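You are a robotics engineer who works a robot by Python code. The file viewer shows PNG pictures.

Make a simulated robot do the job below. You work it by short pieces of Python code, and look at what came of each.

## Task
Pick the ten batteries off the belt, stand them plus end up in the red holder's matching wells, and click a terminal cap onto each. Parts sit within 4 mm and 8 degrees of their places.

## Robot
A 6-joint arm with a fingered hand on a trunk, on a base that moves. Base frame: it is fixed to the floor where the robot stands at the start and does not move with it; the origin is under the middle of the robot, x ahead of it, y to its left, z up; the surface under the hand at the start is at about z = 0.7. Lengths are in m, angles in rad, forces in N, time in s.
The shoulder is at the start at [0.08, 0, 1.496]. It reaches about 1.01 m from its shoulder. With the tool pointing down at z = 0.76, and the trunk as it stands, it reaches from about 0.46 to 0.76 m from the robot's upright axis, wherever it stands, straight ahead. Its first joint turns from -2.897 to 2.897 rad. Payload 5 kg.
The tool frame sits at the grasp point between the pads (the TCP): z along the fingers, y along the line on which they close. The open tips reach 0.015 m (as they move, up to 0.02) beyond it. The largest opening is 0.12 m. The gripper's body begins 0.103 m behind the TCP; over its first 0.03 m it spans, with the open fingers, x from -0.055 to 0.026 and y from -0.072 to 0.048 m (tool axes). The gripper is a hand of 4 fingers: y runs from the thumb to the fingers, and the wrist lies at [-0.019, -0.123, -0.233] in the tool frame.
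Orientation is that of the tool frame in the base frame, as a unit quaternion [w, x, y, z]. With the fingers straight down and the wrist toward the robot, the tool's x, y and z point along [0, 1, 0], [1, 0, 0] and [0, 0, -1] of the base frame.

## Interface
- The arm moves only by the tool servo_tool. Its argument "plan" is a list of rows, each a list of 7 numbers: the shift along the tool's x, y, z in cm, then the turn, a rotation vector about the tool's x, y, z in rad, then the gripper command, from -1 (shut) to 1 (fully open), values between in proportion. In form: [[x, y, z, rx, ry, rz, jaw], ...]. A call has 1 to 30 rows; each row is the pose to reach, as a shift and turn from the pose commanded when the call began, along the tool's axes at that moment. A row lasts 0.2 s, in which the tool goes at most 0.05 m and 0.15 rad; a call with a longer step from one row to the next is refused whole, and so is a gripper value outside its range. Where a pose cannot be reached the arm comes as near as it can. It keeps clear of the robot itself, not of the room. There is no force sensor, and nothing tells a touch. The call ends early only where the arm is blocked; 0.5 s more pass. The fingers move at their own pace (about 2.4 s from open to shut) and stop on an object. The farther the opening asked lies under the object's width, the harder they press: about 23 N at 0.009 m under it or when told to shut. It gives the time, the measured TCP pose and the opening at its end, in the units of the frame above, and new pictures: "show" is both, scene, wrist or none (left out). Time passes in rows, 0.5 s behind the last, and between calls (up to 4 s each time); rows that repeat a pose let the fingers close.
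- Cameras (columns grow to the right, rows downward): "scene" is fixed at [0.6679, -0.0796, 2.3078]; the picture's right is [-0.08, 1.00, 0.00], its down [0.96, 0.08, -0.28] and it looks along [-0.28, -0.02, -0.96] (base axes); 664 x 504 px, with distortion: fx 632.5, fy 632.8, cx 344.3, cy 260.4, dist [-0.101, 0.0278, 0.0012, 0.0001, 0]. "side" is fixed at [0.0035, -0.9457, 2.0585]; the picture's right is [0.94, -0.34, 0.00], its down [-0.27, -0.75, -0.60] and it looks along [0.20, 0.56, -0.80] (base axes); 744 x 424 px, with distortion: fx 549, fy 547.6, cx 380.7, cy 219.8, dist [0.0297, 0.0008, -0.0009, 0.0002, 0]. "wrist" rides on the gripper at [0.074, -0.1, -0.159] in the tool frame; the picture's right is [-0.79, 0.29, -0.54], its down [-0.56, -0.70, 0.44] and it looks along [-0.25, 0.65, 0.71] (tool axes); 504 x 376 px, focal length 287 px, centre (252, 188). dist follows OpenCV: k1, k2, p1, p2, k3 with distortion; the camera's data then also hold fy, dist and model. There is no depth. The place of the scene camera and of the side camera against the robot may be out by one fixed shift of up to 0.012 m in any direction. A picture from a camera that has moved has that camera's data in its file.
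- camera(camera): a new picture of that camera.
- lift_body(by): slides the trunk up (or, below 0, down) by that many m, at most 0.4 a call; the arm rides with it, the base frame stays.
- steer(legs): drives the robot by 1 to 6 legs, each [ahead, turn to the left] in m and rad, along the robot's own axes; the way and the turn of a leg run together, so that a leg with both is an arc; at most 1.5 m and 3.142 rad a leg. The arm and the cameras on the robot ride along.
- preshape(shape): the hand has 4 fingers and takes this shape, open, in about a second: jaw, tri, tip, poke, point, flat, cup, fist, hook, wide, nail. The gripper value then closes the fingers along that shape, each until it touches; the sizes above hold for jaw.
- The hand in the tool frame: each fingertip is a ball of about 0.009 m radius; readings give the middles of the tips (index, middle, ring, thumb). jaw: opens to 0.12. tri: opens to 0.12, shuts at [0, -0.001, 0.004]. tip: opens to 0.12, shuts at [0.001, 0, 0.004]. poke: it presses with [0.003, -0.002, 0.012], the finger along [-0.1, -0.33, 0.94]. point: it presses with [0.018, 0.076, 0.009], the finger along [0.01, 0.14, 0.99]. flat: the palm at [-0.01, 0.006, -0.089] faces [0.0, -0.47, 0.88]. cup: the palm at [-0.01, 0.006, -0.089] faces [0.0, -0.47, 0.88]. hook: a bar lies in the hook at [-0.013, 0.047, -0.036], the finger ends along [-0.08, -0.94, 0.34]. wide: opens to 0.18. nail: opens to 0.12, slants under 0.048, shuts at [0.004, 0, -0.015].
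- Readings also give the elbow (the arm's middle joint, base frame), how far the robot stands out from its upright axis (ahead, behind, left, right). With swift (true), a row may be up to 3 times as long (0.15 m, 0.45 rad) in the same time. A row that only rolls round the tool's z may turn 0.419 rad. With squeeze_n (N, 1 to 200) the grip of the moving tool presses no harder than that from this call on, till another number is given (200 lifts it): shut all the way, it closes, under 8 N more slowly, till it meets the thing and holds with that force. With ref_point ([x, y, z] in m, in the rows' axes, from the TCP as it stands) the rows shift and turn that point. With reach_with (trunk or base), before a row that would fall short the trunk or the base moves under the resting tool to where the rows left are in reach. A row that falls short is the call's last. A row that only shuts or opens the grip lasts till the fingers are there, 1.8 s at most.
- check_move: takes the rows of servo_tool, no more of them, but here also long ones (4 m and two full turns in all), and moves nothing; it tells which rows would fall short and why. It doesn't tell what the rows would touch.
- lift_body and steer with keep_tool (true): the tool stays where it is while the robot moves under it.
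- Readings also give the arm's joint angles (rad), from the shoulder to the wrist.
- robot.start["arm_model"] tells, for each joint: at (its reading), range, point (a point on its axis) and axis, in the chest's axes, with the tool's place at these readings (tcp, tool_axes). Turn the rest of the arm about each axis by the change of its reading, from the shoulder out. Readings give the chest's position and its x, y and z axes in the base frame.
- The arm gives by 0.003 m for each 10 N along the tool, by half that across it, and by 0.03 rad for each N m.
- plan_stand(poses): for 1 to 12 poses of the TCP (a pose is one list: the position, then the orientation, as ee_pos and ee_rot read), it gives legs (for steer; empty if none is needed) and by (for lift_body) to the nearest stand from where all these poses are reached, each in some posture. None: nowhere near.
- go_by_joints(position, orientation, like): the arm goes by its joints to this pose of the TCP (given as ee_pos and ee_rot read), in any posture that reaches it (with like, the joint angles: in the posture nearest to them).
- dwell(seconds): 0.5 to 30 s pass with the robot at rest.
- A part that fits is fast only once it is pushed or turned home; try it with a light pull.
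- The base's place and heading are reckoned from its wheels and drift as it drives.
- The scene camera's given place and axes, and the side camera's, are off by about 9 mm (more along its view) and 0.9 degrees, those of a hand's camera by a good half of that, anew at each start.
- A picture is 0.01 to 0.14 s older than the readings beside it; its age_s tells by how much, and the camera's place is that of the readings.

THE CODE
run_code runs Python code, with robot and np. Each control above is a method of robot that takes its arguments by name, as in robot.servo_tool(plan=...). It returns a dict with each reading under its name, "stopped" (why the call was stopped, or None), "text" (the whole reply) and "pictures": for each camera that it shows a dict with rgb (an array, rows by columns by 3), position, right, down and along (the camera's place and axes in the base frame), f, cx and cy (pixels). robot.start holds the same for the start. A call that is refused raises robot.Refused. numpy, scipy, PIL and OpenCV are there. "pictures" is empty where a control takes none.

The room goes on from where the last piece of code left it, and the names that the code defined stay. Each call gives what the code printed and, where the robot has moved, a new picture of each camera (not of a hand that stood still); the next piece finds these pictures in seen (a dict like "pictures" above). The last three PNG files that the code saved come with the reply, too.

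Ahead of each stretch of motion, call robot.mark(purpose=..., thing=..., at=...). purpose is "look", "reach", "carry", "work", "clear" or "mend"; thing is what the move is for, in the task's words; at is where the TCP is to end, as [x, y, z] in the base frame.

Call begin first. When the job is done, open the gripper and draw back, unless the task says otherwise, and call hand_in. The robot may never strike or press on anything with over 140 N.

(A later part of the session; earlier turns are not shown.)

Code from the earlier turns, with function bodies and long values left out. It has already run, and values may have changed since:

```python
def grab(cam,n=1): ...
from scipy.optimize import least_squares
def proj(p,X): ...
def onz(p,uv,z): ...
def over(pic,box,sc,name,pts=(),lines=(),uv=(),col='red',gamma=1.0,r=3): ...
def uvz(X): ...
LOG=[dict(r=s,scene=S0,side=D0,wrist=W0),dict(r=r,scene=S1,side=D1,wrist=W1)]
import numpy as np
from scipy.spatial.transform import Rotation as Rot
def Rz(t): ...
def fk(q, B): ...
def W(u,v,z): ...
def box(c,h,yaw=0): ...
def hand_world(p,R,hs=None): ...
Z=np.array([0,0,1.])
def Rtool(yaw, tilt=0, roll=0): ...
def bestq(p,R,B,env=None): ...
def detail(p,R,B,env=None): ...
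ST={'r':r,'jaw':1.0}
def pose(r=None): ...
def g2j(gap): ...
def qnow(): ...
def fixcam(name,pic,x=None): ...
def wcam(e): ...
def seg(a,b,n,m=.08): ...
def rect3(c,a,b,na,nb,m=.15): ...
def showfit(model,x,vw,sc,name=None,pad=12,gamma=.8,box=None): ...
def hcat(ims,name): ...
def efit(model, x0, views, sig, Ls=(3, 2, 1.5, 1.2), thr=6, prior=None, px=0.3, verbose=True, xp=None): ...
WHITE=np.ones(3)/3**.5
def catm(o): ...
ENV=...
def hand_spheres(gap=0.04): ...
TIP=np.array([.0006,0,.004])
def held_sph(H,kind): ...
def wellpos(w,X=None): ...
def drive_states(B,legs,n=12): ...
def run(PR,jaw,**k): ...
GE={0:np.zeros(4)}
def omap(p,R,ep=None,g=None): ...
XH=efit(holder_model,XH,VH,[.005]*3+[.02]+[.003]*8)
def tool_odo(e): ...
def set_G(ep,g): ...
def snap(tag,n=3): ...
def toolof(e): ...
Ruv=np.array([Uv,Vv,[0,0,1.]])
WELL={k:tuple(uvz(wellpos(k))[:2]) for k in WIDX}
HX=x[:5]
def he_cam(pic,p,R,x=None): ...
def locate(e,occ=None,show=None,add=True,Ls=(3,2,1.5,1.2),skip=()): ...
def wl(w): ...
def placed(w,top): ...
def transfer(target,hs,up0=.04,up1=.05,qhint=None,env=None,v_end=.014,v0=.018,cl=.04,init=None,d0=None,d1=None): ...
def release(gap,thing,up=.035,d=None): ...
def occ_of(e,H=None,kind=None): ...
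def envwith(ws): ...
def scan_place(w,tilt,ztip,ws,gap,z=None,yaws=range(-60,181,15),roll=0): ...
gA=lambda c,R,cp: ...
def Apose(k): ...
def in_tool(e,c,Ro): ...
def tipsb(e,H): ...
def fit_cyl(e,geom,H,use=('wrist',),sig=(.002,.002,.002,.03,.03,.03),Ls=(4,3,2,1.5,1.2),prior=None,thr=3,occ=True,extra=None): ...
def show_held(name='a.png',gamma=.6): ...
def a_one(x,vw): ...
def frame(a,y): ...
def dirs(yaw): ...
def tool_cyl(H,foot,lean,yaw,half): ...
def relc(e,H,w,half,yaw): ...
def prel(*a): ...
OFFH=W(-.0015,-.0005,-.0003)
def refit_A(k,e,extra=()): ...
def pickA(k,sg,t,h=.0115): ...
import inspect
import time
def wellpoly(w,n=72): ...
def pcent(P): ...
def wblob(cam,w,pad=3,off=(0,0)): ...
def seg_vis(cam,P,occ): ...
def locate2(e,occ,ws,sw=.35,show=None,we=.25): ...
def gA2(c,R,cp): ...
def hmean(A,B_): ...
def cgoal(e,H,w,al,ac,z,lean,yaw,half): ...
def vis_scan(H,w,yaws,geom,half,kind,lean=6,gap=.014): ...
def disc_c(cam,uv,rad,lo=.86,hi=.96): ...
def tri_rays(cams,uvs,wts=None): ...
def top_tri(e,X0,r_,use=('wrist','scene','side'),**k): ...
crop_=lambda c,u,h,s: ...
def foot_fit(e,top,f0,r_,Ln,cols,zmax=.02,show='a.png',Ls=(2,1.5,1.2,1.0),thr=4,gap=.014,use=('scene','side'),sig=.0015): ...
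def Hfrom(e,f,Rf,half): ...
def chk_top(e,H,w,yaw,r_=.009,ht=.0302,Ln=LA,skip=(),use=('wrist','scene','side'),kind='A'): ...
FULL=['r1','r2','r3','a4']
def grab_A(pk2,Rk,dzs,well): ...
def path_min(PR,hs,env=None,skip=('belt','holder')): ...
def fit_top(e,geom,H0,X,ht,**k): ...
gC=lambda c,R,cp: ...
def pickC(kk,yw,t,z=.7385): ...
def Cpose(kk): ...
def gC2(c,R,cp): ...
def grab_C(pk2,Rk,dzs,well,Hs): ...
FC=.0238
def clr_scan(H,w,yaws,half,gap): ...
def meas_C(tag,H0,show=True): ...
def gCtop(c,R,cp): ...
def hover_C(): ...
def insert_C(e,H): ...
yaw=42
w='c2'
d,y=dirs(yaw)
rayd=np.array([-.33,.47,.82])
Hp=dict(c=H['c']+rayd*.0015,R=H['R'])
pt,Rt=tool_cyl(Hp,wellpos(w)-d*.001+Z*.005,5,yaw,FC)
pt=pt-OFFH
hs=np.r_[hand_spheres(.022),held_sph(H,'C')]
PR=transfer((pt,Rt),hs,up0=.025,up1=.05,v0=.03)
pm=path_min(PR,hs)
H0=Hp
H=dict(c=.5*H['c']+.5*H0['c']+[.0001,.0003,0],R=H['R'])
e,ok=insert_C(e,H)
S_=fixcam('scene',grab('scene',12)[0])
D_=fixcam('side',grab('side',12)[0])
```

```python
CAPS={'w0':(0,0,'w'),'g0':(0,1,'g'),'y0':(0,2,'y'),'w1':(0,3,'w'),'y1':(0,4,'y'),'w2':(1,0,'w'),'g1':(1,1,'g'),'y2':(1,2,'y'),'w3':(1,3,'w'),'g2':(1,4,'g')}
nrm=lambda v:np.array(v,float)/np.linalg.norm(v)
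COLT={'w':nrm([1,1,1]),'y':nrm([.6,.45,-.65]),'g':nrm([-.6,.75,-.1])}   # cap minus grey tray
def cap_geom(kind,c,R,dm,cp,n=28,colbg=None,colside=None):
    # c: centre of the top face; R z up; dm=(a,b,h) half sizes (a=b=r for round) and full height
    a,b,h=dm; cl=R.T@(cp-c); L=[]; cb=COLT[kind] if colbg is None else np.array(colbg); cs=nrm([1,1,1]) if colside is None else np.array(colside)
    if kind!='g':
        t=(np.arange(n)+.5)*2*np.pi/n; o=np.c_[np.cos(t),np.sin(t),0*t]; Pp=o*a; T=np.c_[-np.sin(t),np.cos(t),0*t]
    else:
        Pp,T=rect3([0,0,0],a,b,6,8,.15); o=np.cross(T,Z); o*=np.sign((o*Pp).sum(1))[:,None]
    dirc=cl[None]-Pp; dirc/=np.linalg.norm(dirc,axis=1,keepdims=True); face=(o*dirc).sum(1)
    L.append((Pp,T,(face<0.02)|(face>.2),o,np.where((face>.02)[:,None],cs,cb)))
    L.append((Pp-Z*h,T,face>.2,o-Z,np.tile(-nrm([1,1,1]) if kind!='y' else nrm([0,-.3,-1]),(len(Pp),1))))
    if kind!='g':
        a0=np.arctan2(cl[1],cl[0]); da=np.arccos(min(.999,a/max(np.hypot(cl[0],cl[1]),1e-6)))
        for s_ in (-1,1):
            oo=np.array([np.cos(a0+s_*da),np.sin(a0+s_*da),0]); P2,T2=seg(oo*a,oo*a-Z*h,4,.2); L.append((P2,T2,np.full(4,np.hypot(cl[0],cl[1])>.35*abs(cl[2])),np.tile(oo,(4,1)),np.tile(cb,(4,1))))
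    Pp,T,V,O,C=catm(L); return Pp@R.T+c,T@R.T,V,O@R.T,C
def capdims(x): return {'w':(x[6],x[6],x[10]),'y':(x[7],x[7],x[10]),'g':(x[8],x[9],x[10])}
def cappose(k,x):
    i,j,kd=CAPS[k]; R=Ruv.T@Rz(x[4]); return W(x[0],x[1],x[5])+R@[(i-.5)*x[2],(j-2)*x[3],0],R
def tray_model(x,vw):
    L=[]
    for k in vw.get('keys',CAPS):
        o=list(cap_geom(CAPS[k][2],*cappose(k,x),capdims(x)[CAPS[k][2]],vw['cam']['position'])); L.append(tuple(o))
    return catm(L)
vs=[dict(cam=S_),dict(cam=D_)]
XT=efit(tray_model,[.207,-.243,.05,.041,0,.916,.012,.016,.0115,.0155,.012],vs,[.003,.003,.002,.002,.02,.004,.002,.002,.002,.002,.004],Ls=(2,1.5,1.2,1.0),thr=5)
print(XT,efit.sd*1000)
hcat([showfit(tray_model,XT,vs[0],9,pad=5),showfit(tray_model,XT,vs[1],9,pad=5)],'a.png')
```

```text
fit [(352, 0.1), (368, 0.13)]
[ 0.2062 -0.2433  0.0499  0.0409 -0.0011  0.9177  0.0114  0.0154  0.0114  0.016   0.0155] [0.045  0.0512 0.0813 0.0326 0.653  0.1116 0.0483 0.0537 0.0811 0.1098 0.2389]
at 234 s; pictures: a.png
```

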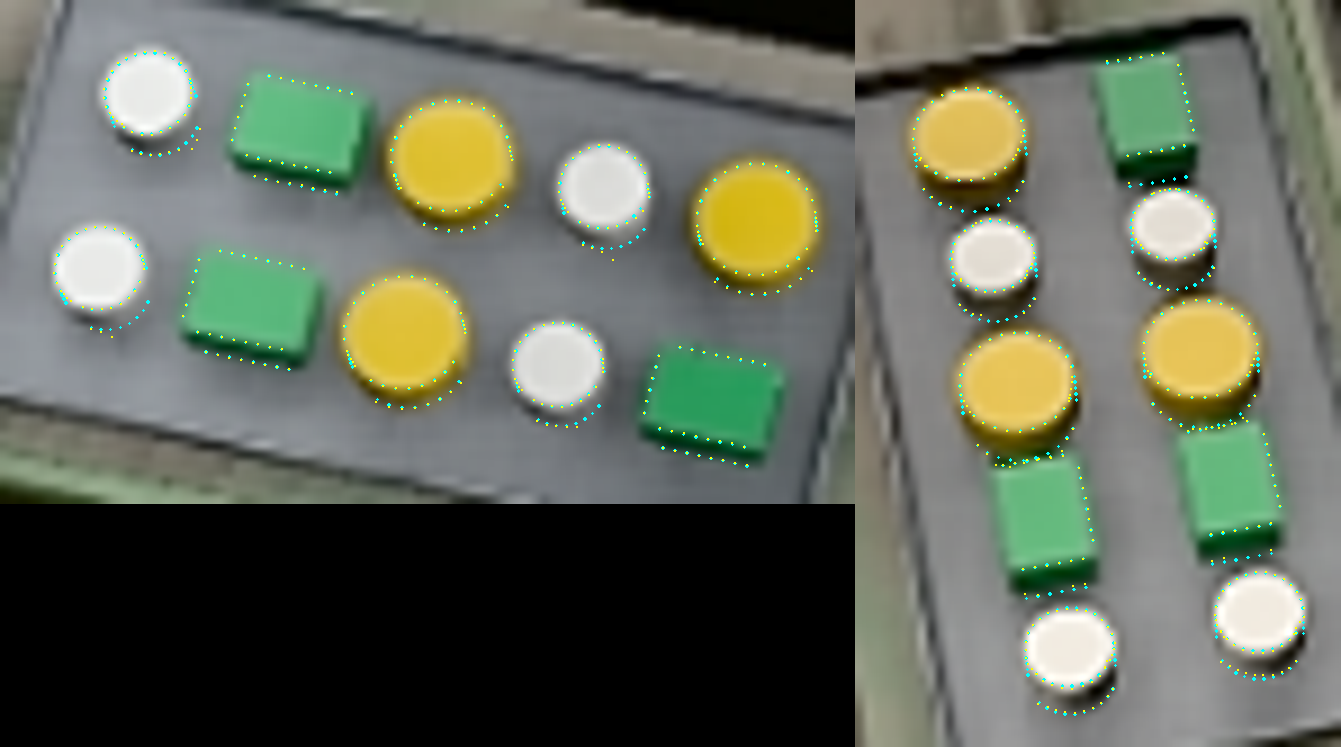

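```python
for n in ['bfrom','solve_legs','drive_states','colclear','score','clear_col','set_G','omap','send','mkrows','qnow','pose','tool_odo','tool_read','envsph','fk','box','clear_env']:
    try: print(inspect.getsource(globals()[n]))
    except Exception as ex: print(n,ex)
print(ST['base'],GE,{k:ST['r'][k] for k in ('robot x, y, heading','stands out','chest position','trunk travel left (down, up)')}); print(uvz(np.r_[ST['base'][:2],0]),np.degrees(np.arctan2(Ruv[0,1],Ruv[0,0])))
for k_ in ('cab','cbox','gpost','gantry','curtain'): print(k_,ENV[k_])
```

```text
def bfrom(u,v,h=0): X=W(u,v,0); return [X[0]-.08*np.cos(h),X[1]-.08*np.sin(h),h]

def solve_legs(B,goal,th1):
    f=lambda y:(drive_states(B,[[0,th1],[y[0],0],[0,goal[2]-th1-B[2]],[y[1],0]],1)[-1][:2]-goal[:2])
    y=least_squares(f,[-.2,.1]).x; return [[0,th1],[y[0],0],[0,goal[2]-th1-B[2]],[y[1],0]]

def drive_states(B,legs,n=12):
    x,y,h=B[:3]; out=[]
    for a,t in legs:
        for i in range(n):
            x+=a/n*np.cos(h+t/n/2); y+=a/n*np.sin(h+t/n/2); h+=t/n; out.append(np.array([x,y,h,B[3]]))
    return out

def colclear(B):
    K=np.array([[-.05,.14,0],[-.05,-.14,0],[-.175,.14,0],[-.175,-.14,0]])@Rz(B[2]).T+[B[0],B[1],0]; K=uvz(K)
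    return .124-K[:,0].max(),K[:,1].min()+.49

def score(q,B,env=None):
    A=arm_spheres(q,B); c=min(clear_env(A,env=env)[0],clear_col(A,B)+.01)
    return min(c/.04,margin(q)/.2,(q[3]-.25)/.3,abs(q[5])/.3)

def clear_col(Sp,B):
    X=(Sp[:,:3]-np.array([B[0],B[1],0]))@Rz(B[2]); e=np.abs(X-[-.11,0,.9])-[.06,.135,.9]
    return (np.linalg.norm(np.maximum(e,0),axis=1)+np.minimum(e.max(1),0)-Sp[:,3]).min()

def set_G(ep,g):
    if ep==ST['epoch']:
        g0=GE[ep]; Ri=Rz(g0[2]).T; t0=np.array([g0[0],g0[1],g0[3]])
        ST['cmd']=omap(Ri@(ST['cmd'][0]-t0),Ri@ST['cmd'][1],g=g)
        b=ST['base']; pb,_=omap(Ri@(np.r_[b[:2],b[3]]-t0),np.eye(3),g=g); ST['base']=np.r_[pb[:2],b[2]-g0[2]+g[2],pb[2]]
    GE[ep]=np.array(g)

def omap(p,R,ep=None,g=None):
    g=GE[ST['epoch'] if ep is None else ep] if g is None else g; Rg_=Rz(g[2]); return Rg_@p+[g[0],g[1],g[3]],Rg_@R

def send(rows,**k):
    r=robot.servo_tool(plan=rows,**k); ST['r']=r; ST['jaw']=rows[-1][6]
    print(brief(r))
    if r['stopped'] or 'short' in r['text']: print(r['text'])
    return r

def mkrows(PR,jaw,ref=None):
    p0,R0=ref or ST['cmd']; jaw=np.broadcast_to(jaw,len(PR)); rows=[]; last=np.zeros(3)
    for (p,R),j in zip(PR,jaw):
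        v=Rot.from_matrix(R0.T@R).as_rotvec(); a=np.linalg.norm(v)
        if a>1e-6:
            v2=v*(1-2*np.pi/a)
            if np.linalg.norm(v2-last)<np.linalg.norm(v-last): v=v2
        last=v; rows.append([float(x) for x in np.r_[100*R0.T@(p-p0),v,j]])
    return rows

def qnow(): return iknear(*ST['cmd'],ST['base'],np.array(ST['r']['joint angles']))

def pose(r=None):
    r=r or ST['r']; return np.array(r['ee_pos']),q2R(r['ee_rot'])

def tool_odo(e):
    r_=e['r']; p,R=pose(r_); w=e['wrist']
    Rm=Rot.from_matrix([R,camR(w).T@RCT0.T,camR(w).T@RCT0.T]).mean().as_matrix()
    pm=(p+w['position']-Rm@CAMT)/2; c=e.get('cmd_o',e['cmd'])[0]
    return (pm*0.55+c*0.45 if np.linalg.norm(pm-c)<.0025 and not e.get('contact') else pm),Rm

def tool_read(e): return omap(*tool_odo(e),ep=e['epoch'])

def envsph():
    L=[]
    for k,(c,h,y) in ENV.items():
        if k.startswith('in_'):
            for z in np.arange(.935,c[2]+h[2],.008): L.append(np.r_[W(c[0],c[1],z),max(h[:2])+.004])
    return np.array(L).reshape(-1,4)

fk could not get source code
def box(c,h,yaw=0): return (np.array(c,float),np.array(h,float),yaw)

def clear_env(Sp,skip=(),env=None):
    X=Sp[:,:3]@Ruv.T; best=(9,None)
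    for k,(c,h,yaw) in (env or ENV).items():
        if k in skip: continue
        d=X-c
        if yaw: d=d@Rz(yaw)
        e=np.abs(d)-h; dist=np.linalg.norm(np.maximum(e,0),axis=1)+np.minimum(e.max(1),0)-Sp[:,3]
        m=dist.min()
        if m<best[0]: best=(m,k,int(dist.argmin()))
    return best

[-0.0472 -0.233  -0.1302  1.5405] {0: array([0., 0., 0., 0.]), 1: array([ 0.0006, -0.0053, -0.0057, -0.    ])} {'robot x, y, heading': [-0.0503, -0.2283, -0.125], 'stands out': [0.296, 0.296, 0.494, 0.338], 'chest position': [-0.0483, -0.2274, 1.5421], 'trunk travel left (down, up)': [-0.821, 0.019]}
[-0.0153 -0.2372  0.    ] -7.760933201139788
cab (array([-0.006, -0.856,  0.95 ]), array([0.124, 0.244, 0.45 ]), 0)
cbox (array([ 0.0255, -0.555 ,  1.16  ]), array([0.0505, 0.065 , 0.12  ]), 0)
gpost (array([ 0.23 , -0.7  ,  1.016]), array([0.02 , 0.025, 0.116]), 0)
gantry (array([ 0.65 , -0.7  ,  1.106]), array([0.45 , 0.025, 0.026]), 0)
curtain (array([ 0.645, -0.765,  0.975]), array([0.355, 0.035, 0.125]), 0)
at 234 s; pictures: none, as the robot has not moved
```

```python
CD=capdims(XT); CD={k:(a,b,.0147) for k,(a,b,h) in CD.items()}
TOPZ={'a':.9717,'c':.9580,'r':.9555}
def best_over(P,yaws,t,B):
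    o=[]
    for yw in yaws:
        R=Rtool(np.radians(yw),np.radians(t)); o.append(min(bestq(P-R@TIP,R,B)[0],bestq(P-R@TIP+Z*.04,R,B)[0]))
    return o
t0=time.time(); B0=ST['base'].copy()
def stand_after(legs,z): b=drive_states(B0,legs)[-1].copy(); b[3]=z; return b
for legs in ([[-.2,0]],[[-.25,0]],[[-.3,0]],[[-.35,0]]):
  for z in (1.5405,1.559):
    B=stand_after(legs,z); print(legs,z,np.round(uvz(np.r_[B[:2],0]),3))
    for t in (0,15):
        s1=[np.round(best_over(cappose(k_,XT)[0]-Z*.0035,(-39,0,39),t,B),1).tolist() for k_ in ('w0','y1','w2','g2')]
        s2=[np.round(best_over(W(*WELL[w_],TOPZ[w_[0]]),(-45,0,45),t,B),1).tolist() for w_ in ('r1','r2','a3','a4')]
        print('   t',t,s1,s2)
print(time.time()-t0)
```

```text
[[-0.2, 0]] 1.5405 [-0.215 -0.238  0.   ]
   t 0 [[-1.3, -0.9, 0.2], [-0.2, -1.5, -0.7], [-0.1, 0.0, 0.9], [0.7, -0.4, 0.5]] [[-9.0, 1.8, 1.4], [0.3, 1.9, 1.9], [0.5, 2.0, 2.3], [1.0, 2.4, 2.5]]
   t 15 [[-0.4, -1.6, -0.5], [0.8, -0.7, -1.7], [0.8, -0.4, 0.3], [1.1, 0.2, -0.4]] [[-9.0, 1.2, 1.4], [-9.0, 1.6, 1.8], [-9.0, 1.5, 2.2], [-9.0, 1.9, 2.4]]
[[-0.2, 0]] 1.559 [-0.215 -0.238  0.   ]
   t 0 [[-1.3, -0.9, 0.2], [-0.2, -1.5, -0.7], [-0.1, 0.0, 0.9], [0.7, -0.4, 0.5]] [[0.1, 1.7, 1.4], [0.5, 1.9, 1.8], [0.7, 2.2, 2.3], [0.8, 2.5, 2.5]]
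   t 15 [[-0.4, -1.6, -0.5], [1.0, -0.7, -1.7], [0.8, -0.4, 0.3], [1.3, 0.2, -0.4]] [[-9.0, 1.4, 1.4], [-9.0, 1.8, 1.8], [-9.0, 1.7, 2.2], [-9.0, 2.0, 2.4]]
[[-0.25, 0]] 1.5405 [-0.265 -0.239  0.   ]
   t 0 [[-0.1, 0.0, 0.2], [0.7, -0.4, 0.5], [1.1, 1.1, 0.9], [1.6, 0.9, 1.5]] [[0.3, 1.9, 1.8], [0.7, 2.1, 2.1], [1.0, 2.4, 2.5], [-9.0, 2.6, 2.7]]
   t 15 [[0.8, -0.4, 0.3], [1.1, 0.2, -0.4], [1.7, 0.8, 1.3], [1.4, 1.2, 0.8]] [[-9.0, 1.6, 1.8], [0.1, 1.9, 2.0], [-9.0, 1.9, 2.4], [-9.0, 1.7, 2.6]]
[[-0.25, 0]] 1.559 [-0.265 -0.239  0.   ]
   t 0 [[-0.1, 0.0, 0.2], [0.7, -0.4, 0.5], [1.0, 1.1, 0.9], [1.6, 0.8, 1.5]] [[0.5, 1.9, 1.8], [0.9, 2.1, 2.1], [0.8, 2.4, 2.4], [-9.0, 2.6, 2.7]]
   t 15 [[0.8, -0.4, 0.3], [1.3, 0.2, -0.4], [1.7, 0.8, 1.3], [1.6, 1.2, 0.8]] [[-9.0, 1.8, 1.8], [0.3, 2.2, 2.0], [-9.0, 2.0, 2.4], [-9.0, 1.4, 2.6]]
[[-0.3, 0]] 1.5405 [-0.315 -0.239  0.   ]
   t 0 [[1.1, 1.1, 0.2], [1.6, 0.9, 1.5], [1.8, 1.8, 0.9], [1.9, 1.7, 2.0]] [[0.6, 2.1, 2.1], [1.1, 2.3, 2.4], [-9.0, 2.6, 2.7], [-9.0, 2.4, 2.9]]
   t 15 [[1.7, 0.8, 1.3], [1.4, 1.2, 0.8], [2.1, 1.7, 1.4], [1.6, 1.8, 1.6]] [[0.0, 1.9, 2.0], [0.5, 2.3, 2.3], [-9.0, 1.7, 2.6], [-9.0, 0.7, 2.8]]
[[-0.3, 0]] 1.559 [-0.315 -0.239  0.   ]
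   t 0 [[1.0, 1.1, 0.2], [1.6, 0.8, 1.5], [1.8, 1.8, 0.9], [1.9, 1.7, 1.9]] [[0.8, 2.1, 2.1], [1.3, 2.3, 2.4], [-9.0, 2.6, 2.7], [-9.0, 2.2, 2.8]]
   t 15 [[1.7, 0.8, 1.3], [1.6, 1.2, 0.8], [2.1, 1.6, 1.4], [1.8, 1.8, 1.6]] [[0.2, 2.1, 2.0], [0.7, 2.5, 2.3], [-9.0, 1.4, 2.6], [-9.0, -9.0, 2.7]]
[[-0.35, 0]] 1.5405 [-0.365 -0.239  0.   ]
   t 0 [[1.8, 1.8, 0.2], [1.9, 1.7, 2.0], [2.1, 1.9, 0.9], [2.3, 2.0, 2.3]] [[1.0, 2.3, 2.4], [1.5, 2.6, 2.7], [-9.0, 2.4, 2.9], [-9.0, 1.7, 2.3]]
   t 15 [[2.1, 1.7, 1.3], [1.6, 1.8, 1.6], [2.4, 2.0, 1.4], [1.9, 2.1, 2.0]] [[0.5, 2.3, 2.2], [1.1, 2.7, 2.5], [-9.0, 0.8, 2.8], [-9.0, -9.0, 2.3]]
[[-0.35, 0]] 1.559 [-0.365 -0.239  0.   ]
   t 0 [[1.8, 1.8, 0.2], [1.9, 1.7, 1.9], [2.1, 1.9, 0.9], [2.3, 2.0, 2.3]] [[1.2, 2.3, 2.4], [1.7, 2.6, 2.7], [-9.0, 2.2, 2.9], [-9.0, 1.3, 2.1]]
   t 15 [[2.1, 1.6, 1.3], [1.8, 1.8, 1.6], [2.4, 2.0, 1.4], [2.1, 2.1, 2.0]] [[0.7, 2.5, 2.2], [1.3, 2.7, 2.5], [-9.0, -9.0, 2.7], [-9.0, -9.0, 2.0]]
2.417095184326172
at 234 s; pictures: none, as the robot has not moved
```

```python
def sd_items(Sp,items):
    X=Sp[:,:3]@Ruv.T; best=(9,None,0)
    for k,(ty,c,h) in items.items():   # c: centre of top (u,v,z); h=(a,b,height)
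        d=X-[c[0],c[1],c[2]-h[2]/2]
        e=np.c_[np.hypot(d[:,0],d[:,1])-h[0],np.abs(d[:,2])-h[2]/2] if ty=='c' else np.abs(d)-[h[0],h[1],h[2]/2]
        dist=np.linalg.norm(np.maximum(e,0),axis=1)+np.minimum(e.max(1),0)-Sp[:,3]
        if dist.min()<best[0]: best=(round(1000*dist.min(),1),k,int(dist.argmin())) if False else (dist.min(),k,int(dist.argmin()))
    return best
ONTRAY=set(CAPS); CAPPED={}
def tray_items(ex=(),on=None):
    it={k:('b' if CAPS[k][2]=='g' else 'c',uvz(cappose(k,XT)[0]),CD[CAPS[k][2]]) for k in (ONTRAY if on is None else on) if k not in ex}
    for s_ in (-1,1):
        it['rimu%d'%s_]=('b',[XT[0]+s_*.0595,XT[1],.910],(.0015,.114,.01)); it['rimv%d'%s_]=('b',[XT[0],XT[1]+s_*.113,.910],(.0605,.0015,.01))
    return it
def hold_items(ex=(),capped=()):
    it={}
    for w_ in WELL:
        if w_ in ex: continue
        t=w_[0]; cp=w_ in capped; g=.0025*cp
        it[w_]=('b' if t=='r' else 'c',[*WELL[w_],TOPZ[t]+.0025+.002*cp],{'a':(.009+g,0,.05),'c':(.013+g,0,.04),'r':(.0088+g,.0133+g,.04)}[t])
    return it
def capgrip(P,yw,t,roll=-3):
    R=Rtool(np.radians(yw),np.radians(t),np.radians(roll)); return P-R@TIP+R[:,1]*.001,R
B=stand_after([[-.33,0]],1.5405)
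for k_ in CAPS:
    kd=CAPS[k_][2]; gap=2*CD[kd][0]+.008; o=[]
    for yw in ((-45,-30,-15,0,15,30,45) if kd!='g' else (0,)):
        p,R=capgrip(cappose(k_,XT)[0]-Z*.0035,yw,15); c=sd_items(hand_world(p,R,hand_spheres(gap)),tray_items((k_,))); o.append('%d:%.1f/%.1f%s'%(yw,bestq(p,R,B)[0],1000*c[0],c[1][:4]))
    print(k_,' '.join(o))
for w_ in WELL:
    kd={'a':'w','c':'y','r':'g'}[w_[0]]; gap=2*CD[kd][0]+.008; o=[]
    for yw in ((0,15,30,45,60,75) if kd!='g' else (0,)):
        p,R=capgrip(W(*WELL[w_],TOPZ[w_[0]]+.004-.006),yw,15); c=sd_items(hand_world(p,R,hand_spheres(gap)),hold_items((w_,),[x for x in WELL if x[0]!='a' or w_[0]=='a'])); o.append('%d:%.1f/%.1f%s'%(yw,bestq(p,R,B)[0],1000*c[0],c[1][:4]))
    print(w_,' '.join(o))
```

```text
w0 -45:1.9/0.4g0 -30:1.7/2.8rimu -15:1.4/0.4w2 0:1.2/-0.1w2 15:1.2/1.3rimu 30:1.5/3.7rimu 45:0.8/-0.6g0
g0 0:1.1/-0.3g1
y0 -45:2.0/1.4g0 -30:1.8/-0.4rimu -15:1.5/-4.7y2 0:1.1/-4.9y2 15:1.0/-2.3rimu 30:1.1/0.5rimu 45:1.5/-1.1g0
w1 -45:2.0/3.2y1 -30:1.9/3.0rimu -15:1.6/0.4w3 0:1.3/-0.1w3 15:1.1/1.4rimu 30:1.1/3.9rimu 45:1.3/1.9y1
y1 -45:1.8/1.6rimv -30:2.0/-1.0g2 -15:1.8/-3.1g2 0:1.5/-3.4g2 15:1.2/-2.2rimu 30:1.1/0.6rimu 45:1.3/0.4rimv
w2 -45:2.3/0.4g1 -30:2.1/2.4rimu -15:1.9/0.2rimu 0:1.8/-0.4rimu 15:1.8/0.5rimu 30:1.6/2.9rimu 45:0.9/-0.6g1
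g1 0:1.8/-0.4rimu
y2 -45:2.4/1.4g1 -30:2.1/-0.6rimu -15:1.9/-2.7rimu 0:1.8/-4.5y0 15:1.7/-3.7y0 30:1.8/-0.1rimu 45:1.9/-1.1g1
w3 -45:2.3/0.4g2 -30:2.2/2.2rimu -15:2.0/0.1rimu 0:1.8/-0.5rimu 15:1.8/0.4rimu 30:1.8/2.8rimu 45:1.9/-0.6g2
g2 0:1.9/-2.3y1
r1 0:2.3/0.5r2
r2 0:2.6/2.6r1
r3 0:2.5/-3.5c1
c1 0:2.7/0.5r3 15:2.6/1.2r3 30:2.5/3.9r3 45:2.5/7.6c3 60:2.5/-0.1c3 75:2.6/-5.8c3
c2 0:2.6/-5.0c3 15:2.5/-0.4c3 30:2.4/7.5c3 45:2.4/8.0r3 60:2.4/1.7a1 75:2.5/-6.2a1
c3 0:2.6/-4.3c2 15:2.7/-2.6c2 30:2.7/3.1c2 45:2.6/10.3r3 60:2.7/1.7a2 75:2.8/-6.2a2
a1 0:2.5/0.9a2 15:2.6/5.8a2 30:2.6/13.1a2 45:2.5/11.0a3 60:2.5/3.4a3 75:2.6/-0.6a3
a2 0:1.8/2.8a1 15:2.6/2.9a1 30:2.8/6.8a1 45:2.8/11.0a4 60:2.8/3.4a4 75:2.9/-0.6a4
a3 0:1.4/0.9a4 15:2.3/5.8a4 30:2.7/13.1a4 45:2.6/17.0a1 60:2.7/10.7a1 75:2.7/4.6a1
a4 0:-9.0/2.8a3 15:1.5/2.9a3 30:2.3/6.8a3 45:2.7/13.9a3 60:2.8/10.7a2 75:2.8/4.6a2
at 234 s; pictures: none, as the robot has not moved
```

```python
def rim_model(x,vw):
    # x: du,dv,a_in,b_in,ztop,zfloor,wall
    c=W(XT[0]+x[0],XT[1]+x[1],0); R=Ruv.T@Rz(XT[4]); cl=R.T@(vw['cam']['position']-c); L=[]; a,b,zt,zf,wl_=x[2:7]
    for ax in (0,1):
        for s_ in (-1,1):
            n_=np.zeros(3); n_[ax]=s_; t_=np.zeros(3); t_[1-ax]=1; off=(a,b)[ax]; ln=(b,a)[ax]; nn=30 if ax==0 else 16
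            dist=off-s_*cl[ax]; see_in=dist/(cl[2]-zt)>.17; see_out=-dist/(cl[2]-zt)>.17
            def ad(o_,z_,vis,O,col): Pp,T=seg(n_*o_-t_*ln+Z*z_,n_*o_+t_*ln+Z*z_,nn,.1); L.append((Pp,T,np.full(nn,vis),np.tile(O,(nn,1)),np.tile(col,(nn,1))))
            ad(off,zt,see_in,-Z,WHITE); ad(off,zf,see_in,Z,WHITE)
            ad(off+wl_,zt,see_out,-Z,WHITE); ad(off+wl_,.9,see_out,Z,WHITE)
    Pp,T,V,O,C=catm(L); return Pp@R.T+c,T@R.T,V,O@R.T,C
vs=[dict(cam=S_),dict(cam=D_)]
XR=efit(rim_model,[0,0,.058,.112,.911,.903,.002],vs,[.0005,.0005,.003,.003,.004,.001,.001],Ls=(2,1.5,1.2,1.0),thr=5); print(XR,efit.sd*1000)
hcat([showfit(rim_model,XR,vs[0],8,pad=5),showfit(rim_model,XR,vs[1],8,pad=5)],'a.png')
```

```text
fit [(150, 0.15), (64, 0.35)]
[-0.0001 -0.0001  0.0594  0.1117  0.9125  0.8995  0.0029] [0.1264 0.1469 0.202  0.2328 0.414  0.5021 0.2975]
at 234 s; pictures: a.png
```

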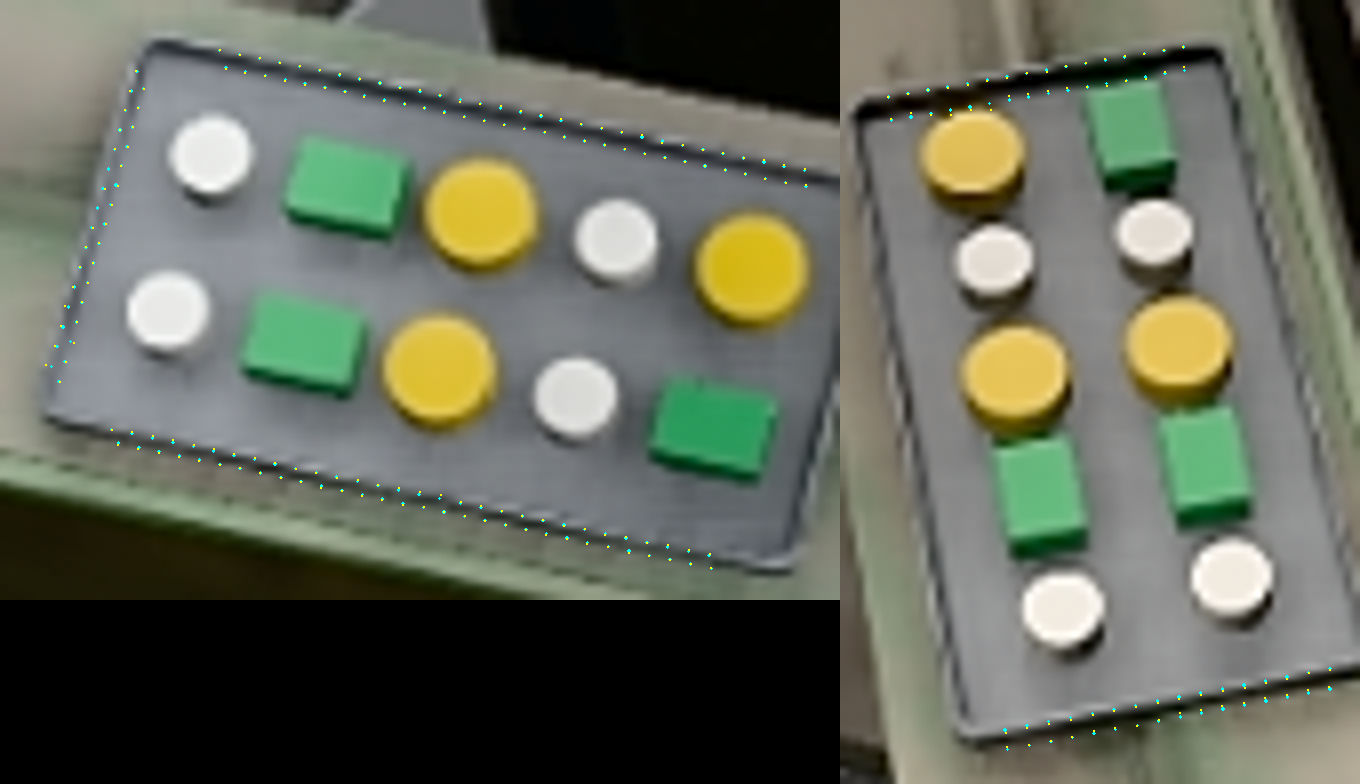

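```python
p,R=ST['cmd']; k='w3'
robot.mark(purpose='reach',thing='terminal cap',at=list(map(float,cappose(k,XT)[0])))
r=run([(p+Z*dz,R) for dz in (.008,.02,.028)],g2j(.033))
eb=snap('before drive'); locate(eb,occ_of(eb),skip=tuple(FULL),add=False)
qbefore=qnow(); cmd_before=ST['cmd']; base_before=ST['base'].copy()
print(detail(*ST['cmd'],stand_after([[-.33,0]],1.5405)))
r=robot.steer(legs=[[-.33,0]],keep_tool=True); ST['r']=r; print(r['text'])
```

```text
t 234.7 stop None pos [0.2027 0.1659 1.015 ] gap 0.0358 q [-1.56  0.03  0.    1.99 -0.61 -1.69  0.56] chest [-0.0484 -0.2273  1.5421] tips [[0.0009, 0.0242, 0.0035], [0.0004, -0.027, 0.003]]
 err mm [-1.7 -0.3 -0.4] deg [ 0.1  -0.06 -0.25]
  locate n 160 corr mm [-0.6  0.2  1.4] [-0.1  0.1  0.7] sd [0.19 0.28 0.37] tool-cmd [-1.3 -0.2  1.2]
sc 2.53 z 1.54 q [-0.84  0.33  0.    1.59 -0.28 -1.31  0.01] env 0.252 in_a1/8 col 0.091
time_s: 241.6
ee_pos: [0.2215, 0.1617, 1.016]
ee_rot: [0.11, 0.464, 0.876, -0.071]
finger_gap: 0.0358
shape: tip
fingertips: [[0.0009, 0.0242, 0.0035], [-0.0114, -0.0039, -0.0553], [-0.0332, -0.0083, -0.0655], [0.0004, -0.027, 0.003]]
joint angles: [-0.84, 0.335, 0.0, 1.58, -0.283, -1.306, 0.009]
elbow: [-0.1536, -0.0889, 1.17]
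trunk travel left (down, up): [-0.822, 0.018]
robot x, y, heading: [-0.3594, -0.1898, -0.133]
stands out: [0.589, 0.296, 0.493, 0.338]
chest position: [-0.3626, -0.187, 1.5425]
chest axes: [[0.9911, -0.133, 0.0001], [0.133, 0.9911, -0.0002], [-0.0001, 0.0002, 1.0]]
at 242 s; pictures: scene, wrist, side
```

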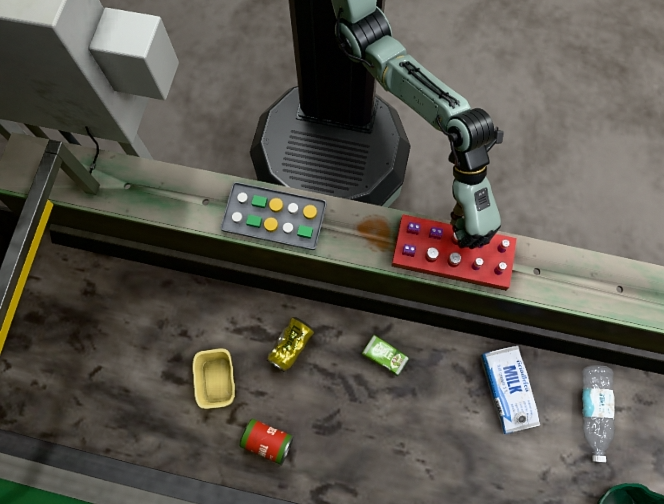

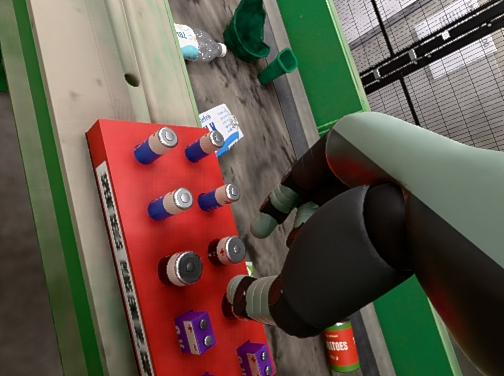

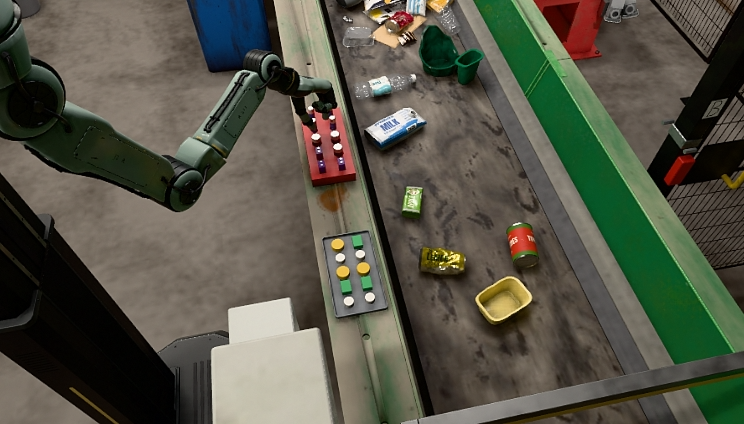

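```python
Tb=toolof(eb); po,Ro=pose(r)
yawd=Rot.from_matrix(Tb[1]@Ro.T).as_rotvec(); print('rot diff',yawd)
g=np.r_[(Tb[0]-Rz(yawd[2])@po)[:2],yawd[2],0.]
ST['epoch']=2; GE[2]=g; ST['cmd']=cmd_before
cp_=omap(np.array(r['chest position']),np.eye(3))[0]; hd=np.arctan2(r['chest axes'][0][1],r['chest axes'][0][0])+g[2]
ST['base']=np.r_[cp_[:2],hd,base_before[3]]; print(g,ST['base'])
e=snap('after drive'); locate(e,occ_of(e),skip=tuple(FULL),add=False,Ls=(6,4,3,2,1.5,1.2),show='c.png')
print('moved vs before',np.round(1000*Ruv@(toolof(e)[0]-Tb[0]),1),np.round(1000*Rot.from_matrix(toolof(e)[1]@Tb[1].T).as_rotvec(),1))
print('fk vs cmd',1000*(fk(np.array(r['joint angles']),ST['base'])[0]-ST['cmd'][0]), 'before',1000*(fk(np.array(eb['r']['joint angles']),base_before)[0]-cmd_before[0]))
```

```text
rot diff [ 0.0015 -0.      0.0063]
[-0.0158 -0.0033  0.0063  0.    ] [-0.3772 -0.1926 -0.1271  1.5405]
  locate n 68 corr mm [ 2.8 -1.8  0.3] [-1.4  0.  -1.7] sd [0.36 0.34 0.64] tool-cmd [ 2.2 -2.3  0.6]
moved vs before [ 3.5 -2.1 -0.7] [-2.4 -0.1  0.3]
fk vs cmd [-2.5303 -0.4235 -1.211 ] before [ 0.3168 -0.1756 -2.1449]
at 242 s; pictures: c.png
```

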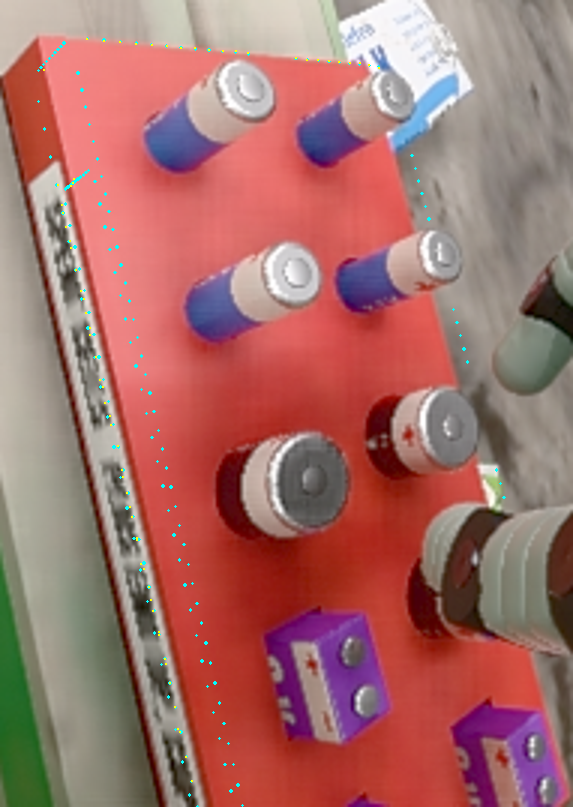

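```python
pts={'a3':(166.5,139),'a4':(215,140),'a1':(182.5,199),'a2':(231,194),'c2':(187.5,268),'c3':(234.5,250)}
e.pop('tool',None); T=toolof(e)
f=lambda x:np.concatenate([proj(he_cam(e['wrist'],T[0]+np.r_[x,0],T[1]),W(*WELL[k_],TOPZ[k_[0]]+.001))[0]-u for k_,u in pts.items()])
s=least_squares(f,[0,0]); print(1000*Ruv@np.r_[s.x,0],np.round(s.fun,1))
def shiftG(dx):
    g=GE[ST['epoch']].copy(); g[:2]+=dx[:2]; set_G(ST['epoch'],g)
shiftG(s.x)
locate(e,occ_of(e),skip=tuple(FULL),add=False,Ls=(4,3,2,1.5,1.2),show='c.png')
print('moved vs before',np.round(1000*Ruv@(toolof(e)[0]-Tb[0]),1),np.round(1000*Rot.from_matrix(toolof(e)[1]@Tb[1].T).as_rotvec(),1))
```

```text
[15.0793 -0.792   0.    ] [-0.4 -2.5  1.5 -0.5 -0.7  1.  -0.1 -0.9  0.3  1.   1.   1.3]
  locate n 90 corr mm [ 1.1  0.2 -3.6] [ 3.6  3.  -4.8] sd [0.2  0.27 0.41] tool-cmd [15.6 -1.1 -3.3]
moved vs before [16.9 -0.9 -4.5] [ 2.5  2.9 -2.8]
at 242 s; pictures: c.png
```

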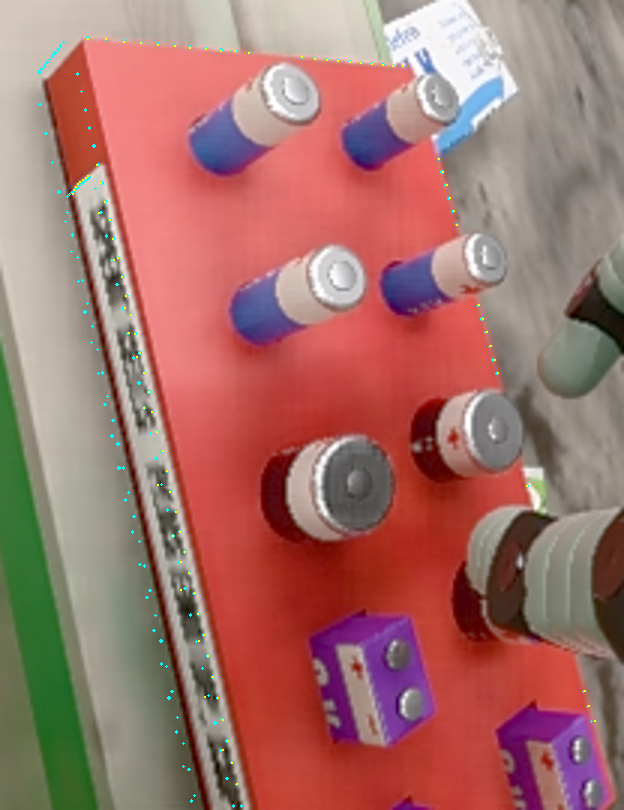

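```python
ims=[]
for ee in (eb,e):
    ims.append(over(fixcam('scene',ee['scene']),(430,170,525,295),5,None,gamma=.7))
for ee in (eb,e):
    ims.append(over(fixcam('side',ee['side']),(270,60,365,185),5,None,gamma=.7))
hcat(ims,'a.png')
L_=[np.r_[rect3([0,0,0],XH[10],XH[11],2,2,0)[0]]@Rz(XH[3]).T+XH[:3]]
def hlines():
    a,b=XH[10],XH[11]; K=np.array([[-a,-b,0],[-a,b,0],[a,b,0],[a,-b,0],[-a,-b,0]]); K=np.concatenate([np.linspace(K[i],K[i+1],20) for i in range(4)])
    return [K@Rz(XH[3]).T+XH[:3],(K[:20]-Z*HX[0])@Rz(XH[3]).T+XH[:3]]
e.pop('tool',None)
hcat([over(wcam(ee),(60,100,300,376),3,None,lines=hlines(),pts=[W(*WELL[k_],TOPZ[k_[0]]) for k_ in WELL],gamma=.7) for ee in (eb,e)],'b.png')
print(GE, uvz(wcam(e)['position']))
```

```text
{0: array([0., 0., 0., 0.]), 1: array([ 0.0006, -0.0053, -0.0057, -0.    ]), 2: array([-0.001 , -0.0061,  0.0063,  0.    ])} [0.0467 0.2059 1.1535]
at 242 s; pictures: a.png, b.png
```

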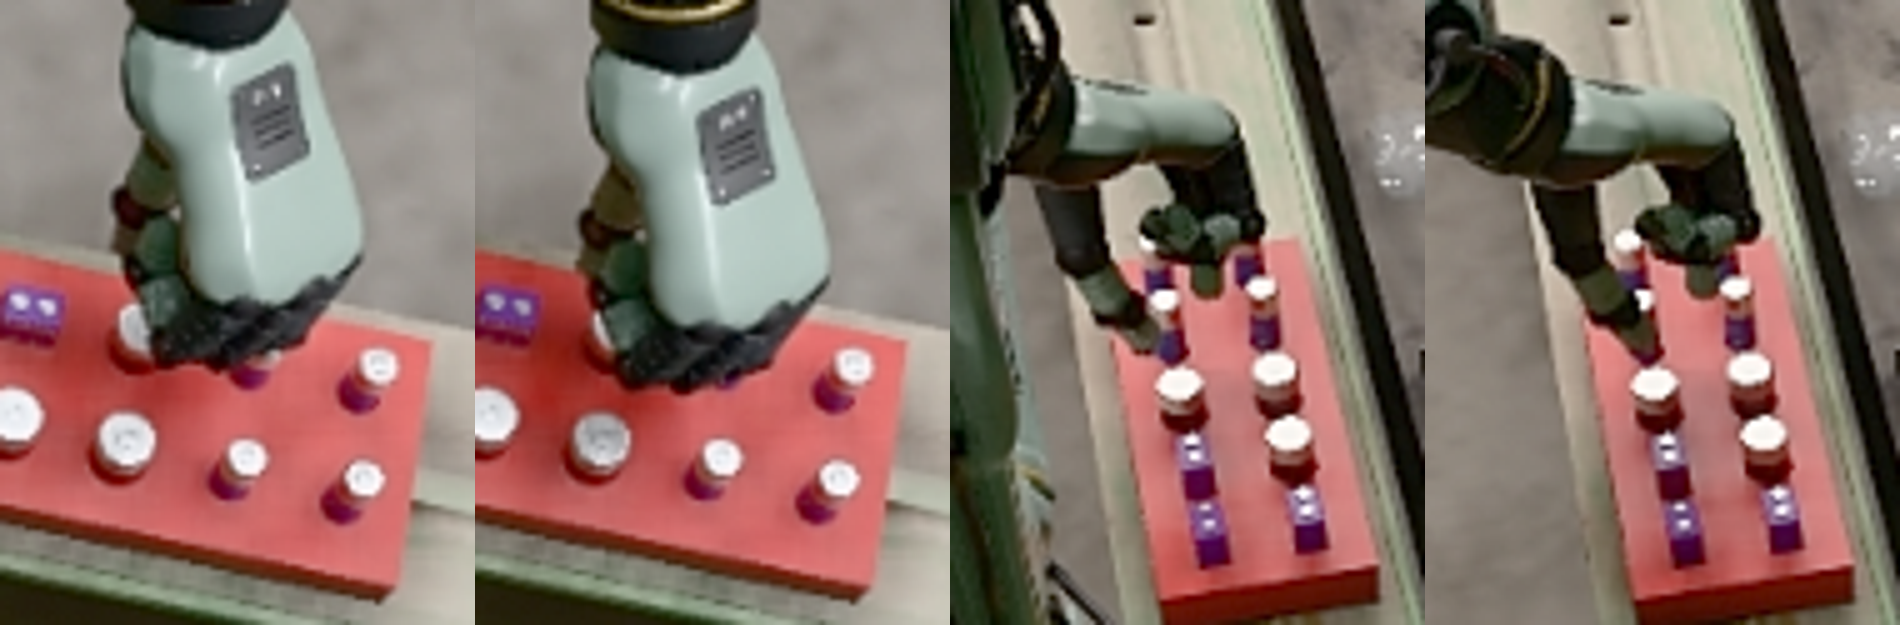

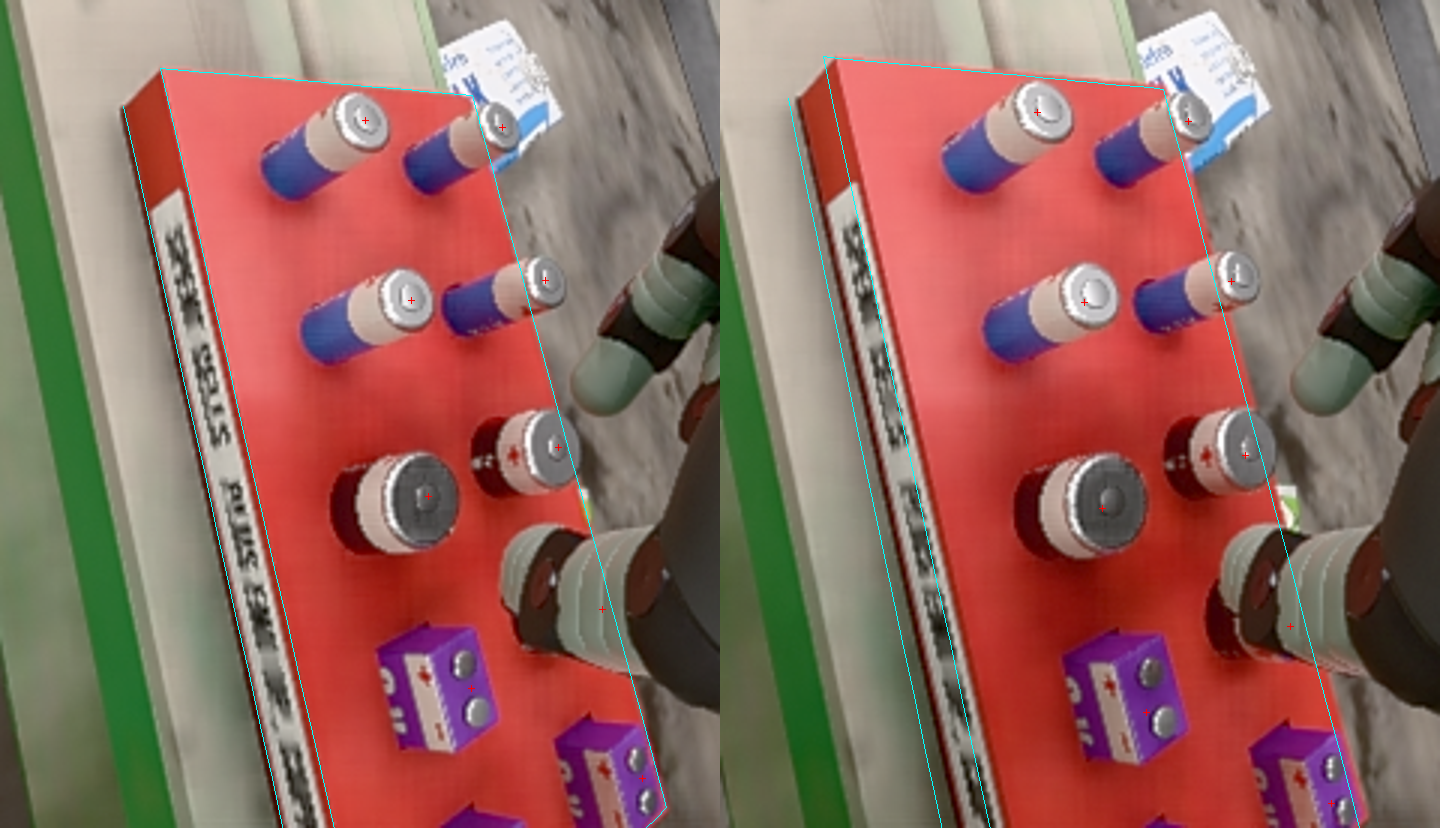

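```python
nb={'a3':(365,117),'a4':(500,124),'a1':(409,296),'a2':(544,279),'c2':(426,498),'c3':(556,445)}
na={'a3':(1044,108),'a4':(1190,116),'a1':(1093,293),'a2':(1238,276),'c2':(1110,499),'c3':(1247,447)}
P3={k_:onz(wcam(eb),np.array([[u[0]/3+59.5,u[1]/3+99.5]]),TOPZ[k_[0]]+.002).ravel() for k_,u in nb.items()}
e.pop('tool',None); T=toolof(e)
f=lambda x:np.concatenate([proj(he_cam(e['wrist'],T[0]+np.r_[x[:2],0],Rz(x[2])@T[1]),P3[k_])[0]-[(u[0]-720)/3+59.5,u[1]/3+99.5] for k_,u in na.items()])
s=least_squares(f,[0,0,0],x_scale=[1e-3,1e-3,1e-3]); print(1000*Ruv@np.r_[s.x[:2],0],s.x[2],np.round(s.fun,1))
def setG_tool(e,Tt):
    po,Ro=tool_odo(e); yz=Rot.from_matrix(Tt[1]@Ro.T).as_rotvec()[2]; set_G(ST['epoch'],np.r_[(Tt[0]-Rz(yz)@po)[:2],yz,0.])
setG_tool(e,(T[0]+np.r_[s.x[:2],0],Rz(s.x[2])@T[1]))
locate(e,occ_of(e),skip=tuple(FULL),add=False,Ls=(3,2,1.5,1.2),show='c.png')
print('moved vs before',np.round(1000*Ruv@(toolof(e)[0]-Tb[0]),1),np.round(1000*Rot.from_matrix(toolof(e)[1]@Tb[1].T).as_rotvec(),1),GE[2])
```

```text
[-3.6103 -1.0071  0.    ] -0.006172186677603415 [ 0.5 -0.7  0.5 -0.6 -0.7 -0.1 -0.4 -0.4 -0.1  1.5  1.  -0. ]
  locate n 158 corr mm [-1.2 -0.5  1. ] [ 0.4  0.3 -1.5] sd [0.17 0.28 0.35] tool-cmd [ 9.7 -2.7  1.3]
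moved vs before [11.  -2.6  0.1] [-0.7  0.2 -5.7] [-0.0057 -0.0053  0.0002  0.    ]
at 242 s; pictures: c.png
```

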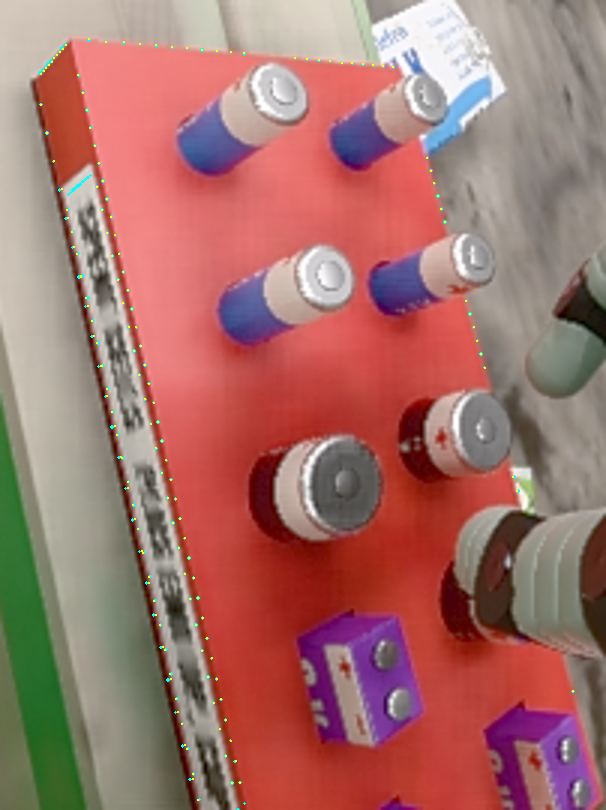

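```python
Tn=toolof(e); setG_tool(e,Tn)
dR=Rz(Rot.from_matrix(Tn[1]@Tb[1].T).as_rotvec()[2])
ST['cmd']=(Tn[0]+dR@(cmd_before[0]-Tb[0])*[1,1,0]+Z*(cmd_before[0][2]-Tn[0][2]),dR@cmd_before[1])
g=GE[2]; cp_=omap(np.array(r['chest position']),np.eye(3))[0]; hd=np.arctan2(r['chest axes'][0][1],r['chest axes'][0][0])+g[2]
ST['base']=np.r_[cp_[:2],hd,base_before[3]]; print(g,ST['base'])
print('fk vs cmd',1000*(fk(np.array(r['joint angles']),ST['base'])[0]-ST['cmd'][0]),Rot.from_matrix(fk(np.array(r['joint angles']),ST['base'])[1]@ST['cmd'][1].T).as_rotvec()*1000)
e=snap('after drive'); locate(e,occ_of(e),skip=tuple(FULL),add=False); eD=e
ENV['tray']=box([XT[0],XT[1],.909],[.062,.115,.009])
def tray_items(ex=(),on=None):
    it={k:('b' if CAPS[k][2]=='g' else 'c',uvz(cappose(k,XT)[0]),CD[CAPS[k][2]]) for k in (ONTRAY if on is None else on) if k not in ex}
    for s_ in (-1,1):
        it['rimu%d'%s_]=('b',[XT[0]+s_*(XR[2]+.0012),XT[1],XR[4]],(.0012,.114,.01)); it['rimv%d'%s_]=('b',[XT[0],XT[1]+s_*(XR[3]+.0012),XR[4]],(.0615,.0012,.01))
    return it
XR[2]=.059; XR[4]=.9115
def pick_scan(k_,yaws,t=15,ex=.008,dz=.0035):
    kd=CAPS[k_][2]; gap=2*CD[kd][0]+ex; o=[]
    for yw in yaws:
        p,R=capgrip(cappose(k_,XT)[0]-Z*dz,yw,t); c=sd_items(hand_world(p,R,hand_spheres(gap)),tray_items((k_,))); o.append('%d:%.1f/%.1f%s'%(yw,bestq(p,R,ST['base'])[0],1000*c[0],c[1][:4]))
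    print(k_,' '.join(o))
for k_ in ('w1','w3'): pick_scan(k_,range(20,50,5))
k='w1'; pk,Rk=capgrip(cappose(k,XT)[0]-Z*.0035,33,15); pk=pk-OFFH; hov=pk+Z*.025
PR=transfer((hov,Rk),hand_spheres(.033),up0=.005,up1=.02,env=ENV,v0=.035,v_end=.022); print(len(PR)); print(path_min(PR,hand_spheres(.033)))
```

```text
[-0.0072 -0.0052 -0.0014  0.    ] [-0.37   -0.1918 -0.1348  1.5405]
fk vs cmd [-3.1832  0.0119 -1.211 ] [-0.6318 -2.6045 -1.5175]
  locate n 157 corr mm [-0.4  0.1  1.2] [ 0.1  0.4 -0.3] sd [0.17 0.28 0.35] tool-cmd [-1.4 -0.2  1.4]
w1 20:0.9/2.7rimu 25:0.9/3.5rimu 30:1.0/4.1rimu 35:1.0/4.8rimu 40:1.1/4.4y1 45:1.2/1.9y1
w3 20:1.7/1.4rimu 25:1.7/2.2rimu 30:1.7/3.2rimu 35:1.8/3.8g2 40:1.8/1.6g2 45:1.8/-0.6g2
  q goal [ 0.   -0.17  0.    1.96  0.21 -1.08 -0.71] cost 0.11 rows 13 arm (0.177, 'cbox', 6, 12) hand (0.011, 'tray', 0, 12) col 0.033 jm 0.56 q4min 1.60 |q6|min 1.08
  mid-path rows 80 arm (0.177, 'cbox', 6, 79) hand (0.031, 'tray', 0, 79) col 0.035 jm 0.55 q4min 1.58 |q6|min 1.14
13
(0.01058467935760236, 'tray', 0, 12)
at 242 s; pictures: none, as the robot has not moved
```

```python
robot.mark(purpose='reach',thing='white terminal cap',at=list(map(float,pk)))
r=run(PR,g2j(.032))
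e=snap('w1 hover')
def tray_occ(e,Hs=None):
    ft=np.array(e['r']['fingertips']); hs=hand_spheres(np.linalg.norm(ft[0]-ft[3])-.018)[:-8].copy()
    if Hs is not None: hs=np.r_[hs,Hs]
    return hand_world(*toolof(e),hs)+[0,0,0,.002]
over(wcam(e),(0,60,400,376),4,'a.png',pts=tray_model(XT,dict(cam=wcam(e)))[0][tray_model(XT,dict(cam=wcam(e)))[2]],gamma=.8,r=1)
```

```text
t 244.6 stop None pos [ 0.1597 -0.22    0.9442] gap 0.0347 q [ 0.01 -0.18  0.    1.96  0.22 -1.07 -0.72] chest [-0.3622 -0.1874  1.5425] tips [[0.0009, 0.0242, 0.0035], [0.0, -0.0259, 0.0032]]
 err mm [-2.1 -1.5  0.7] deg [-0.09  0.07 -0.09]
at 245 s; pictures: scene, wrist, side, a.png
```

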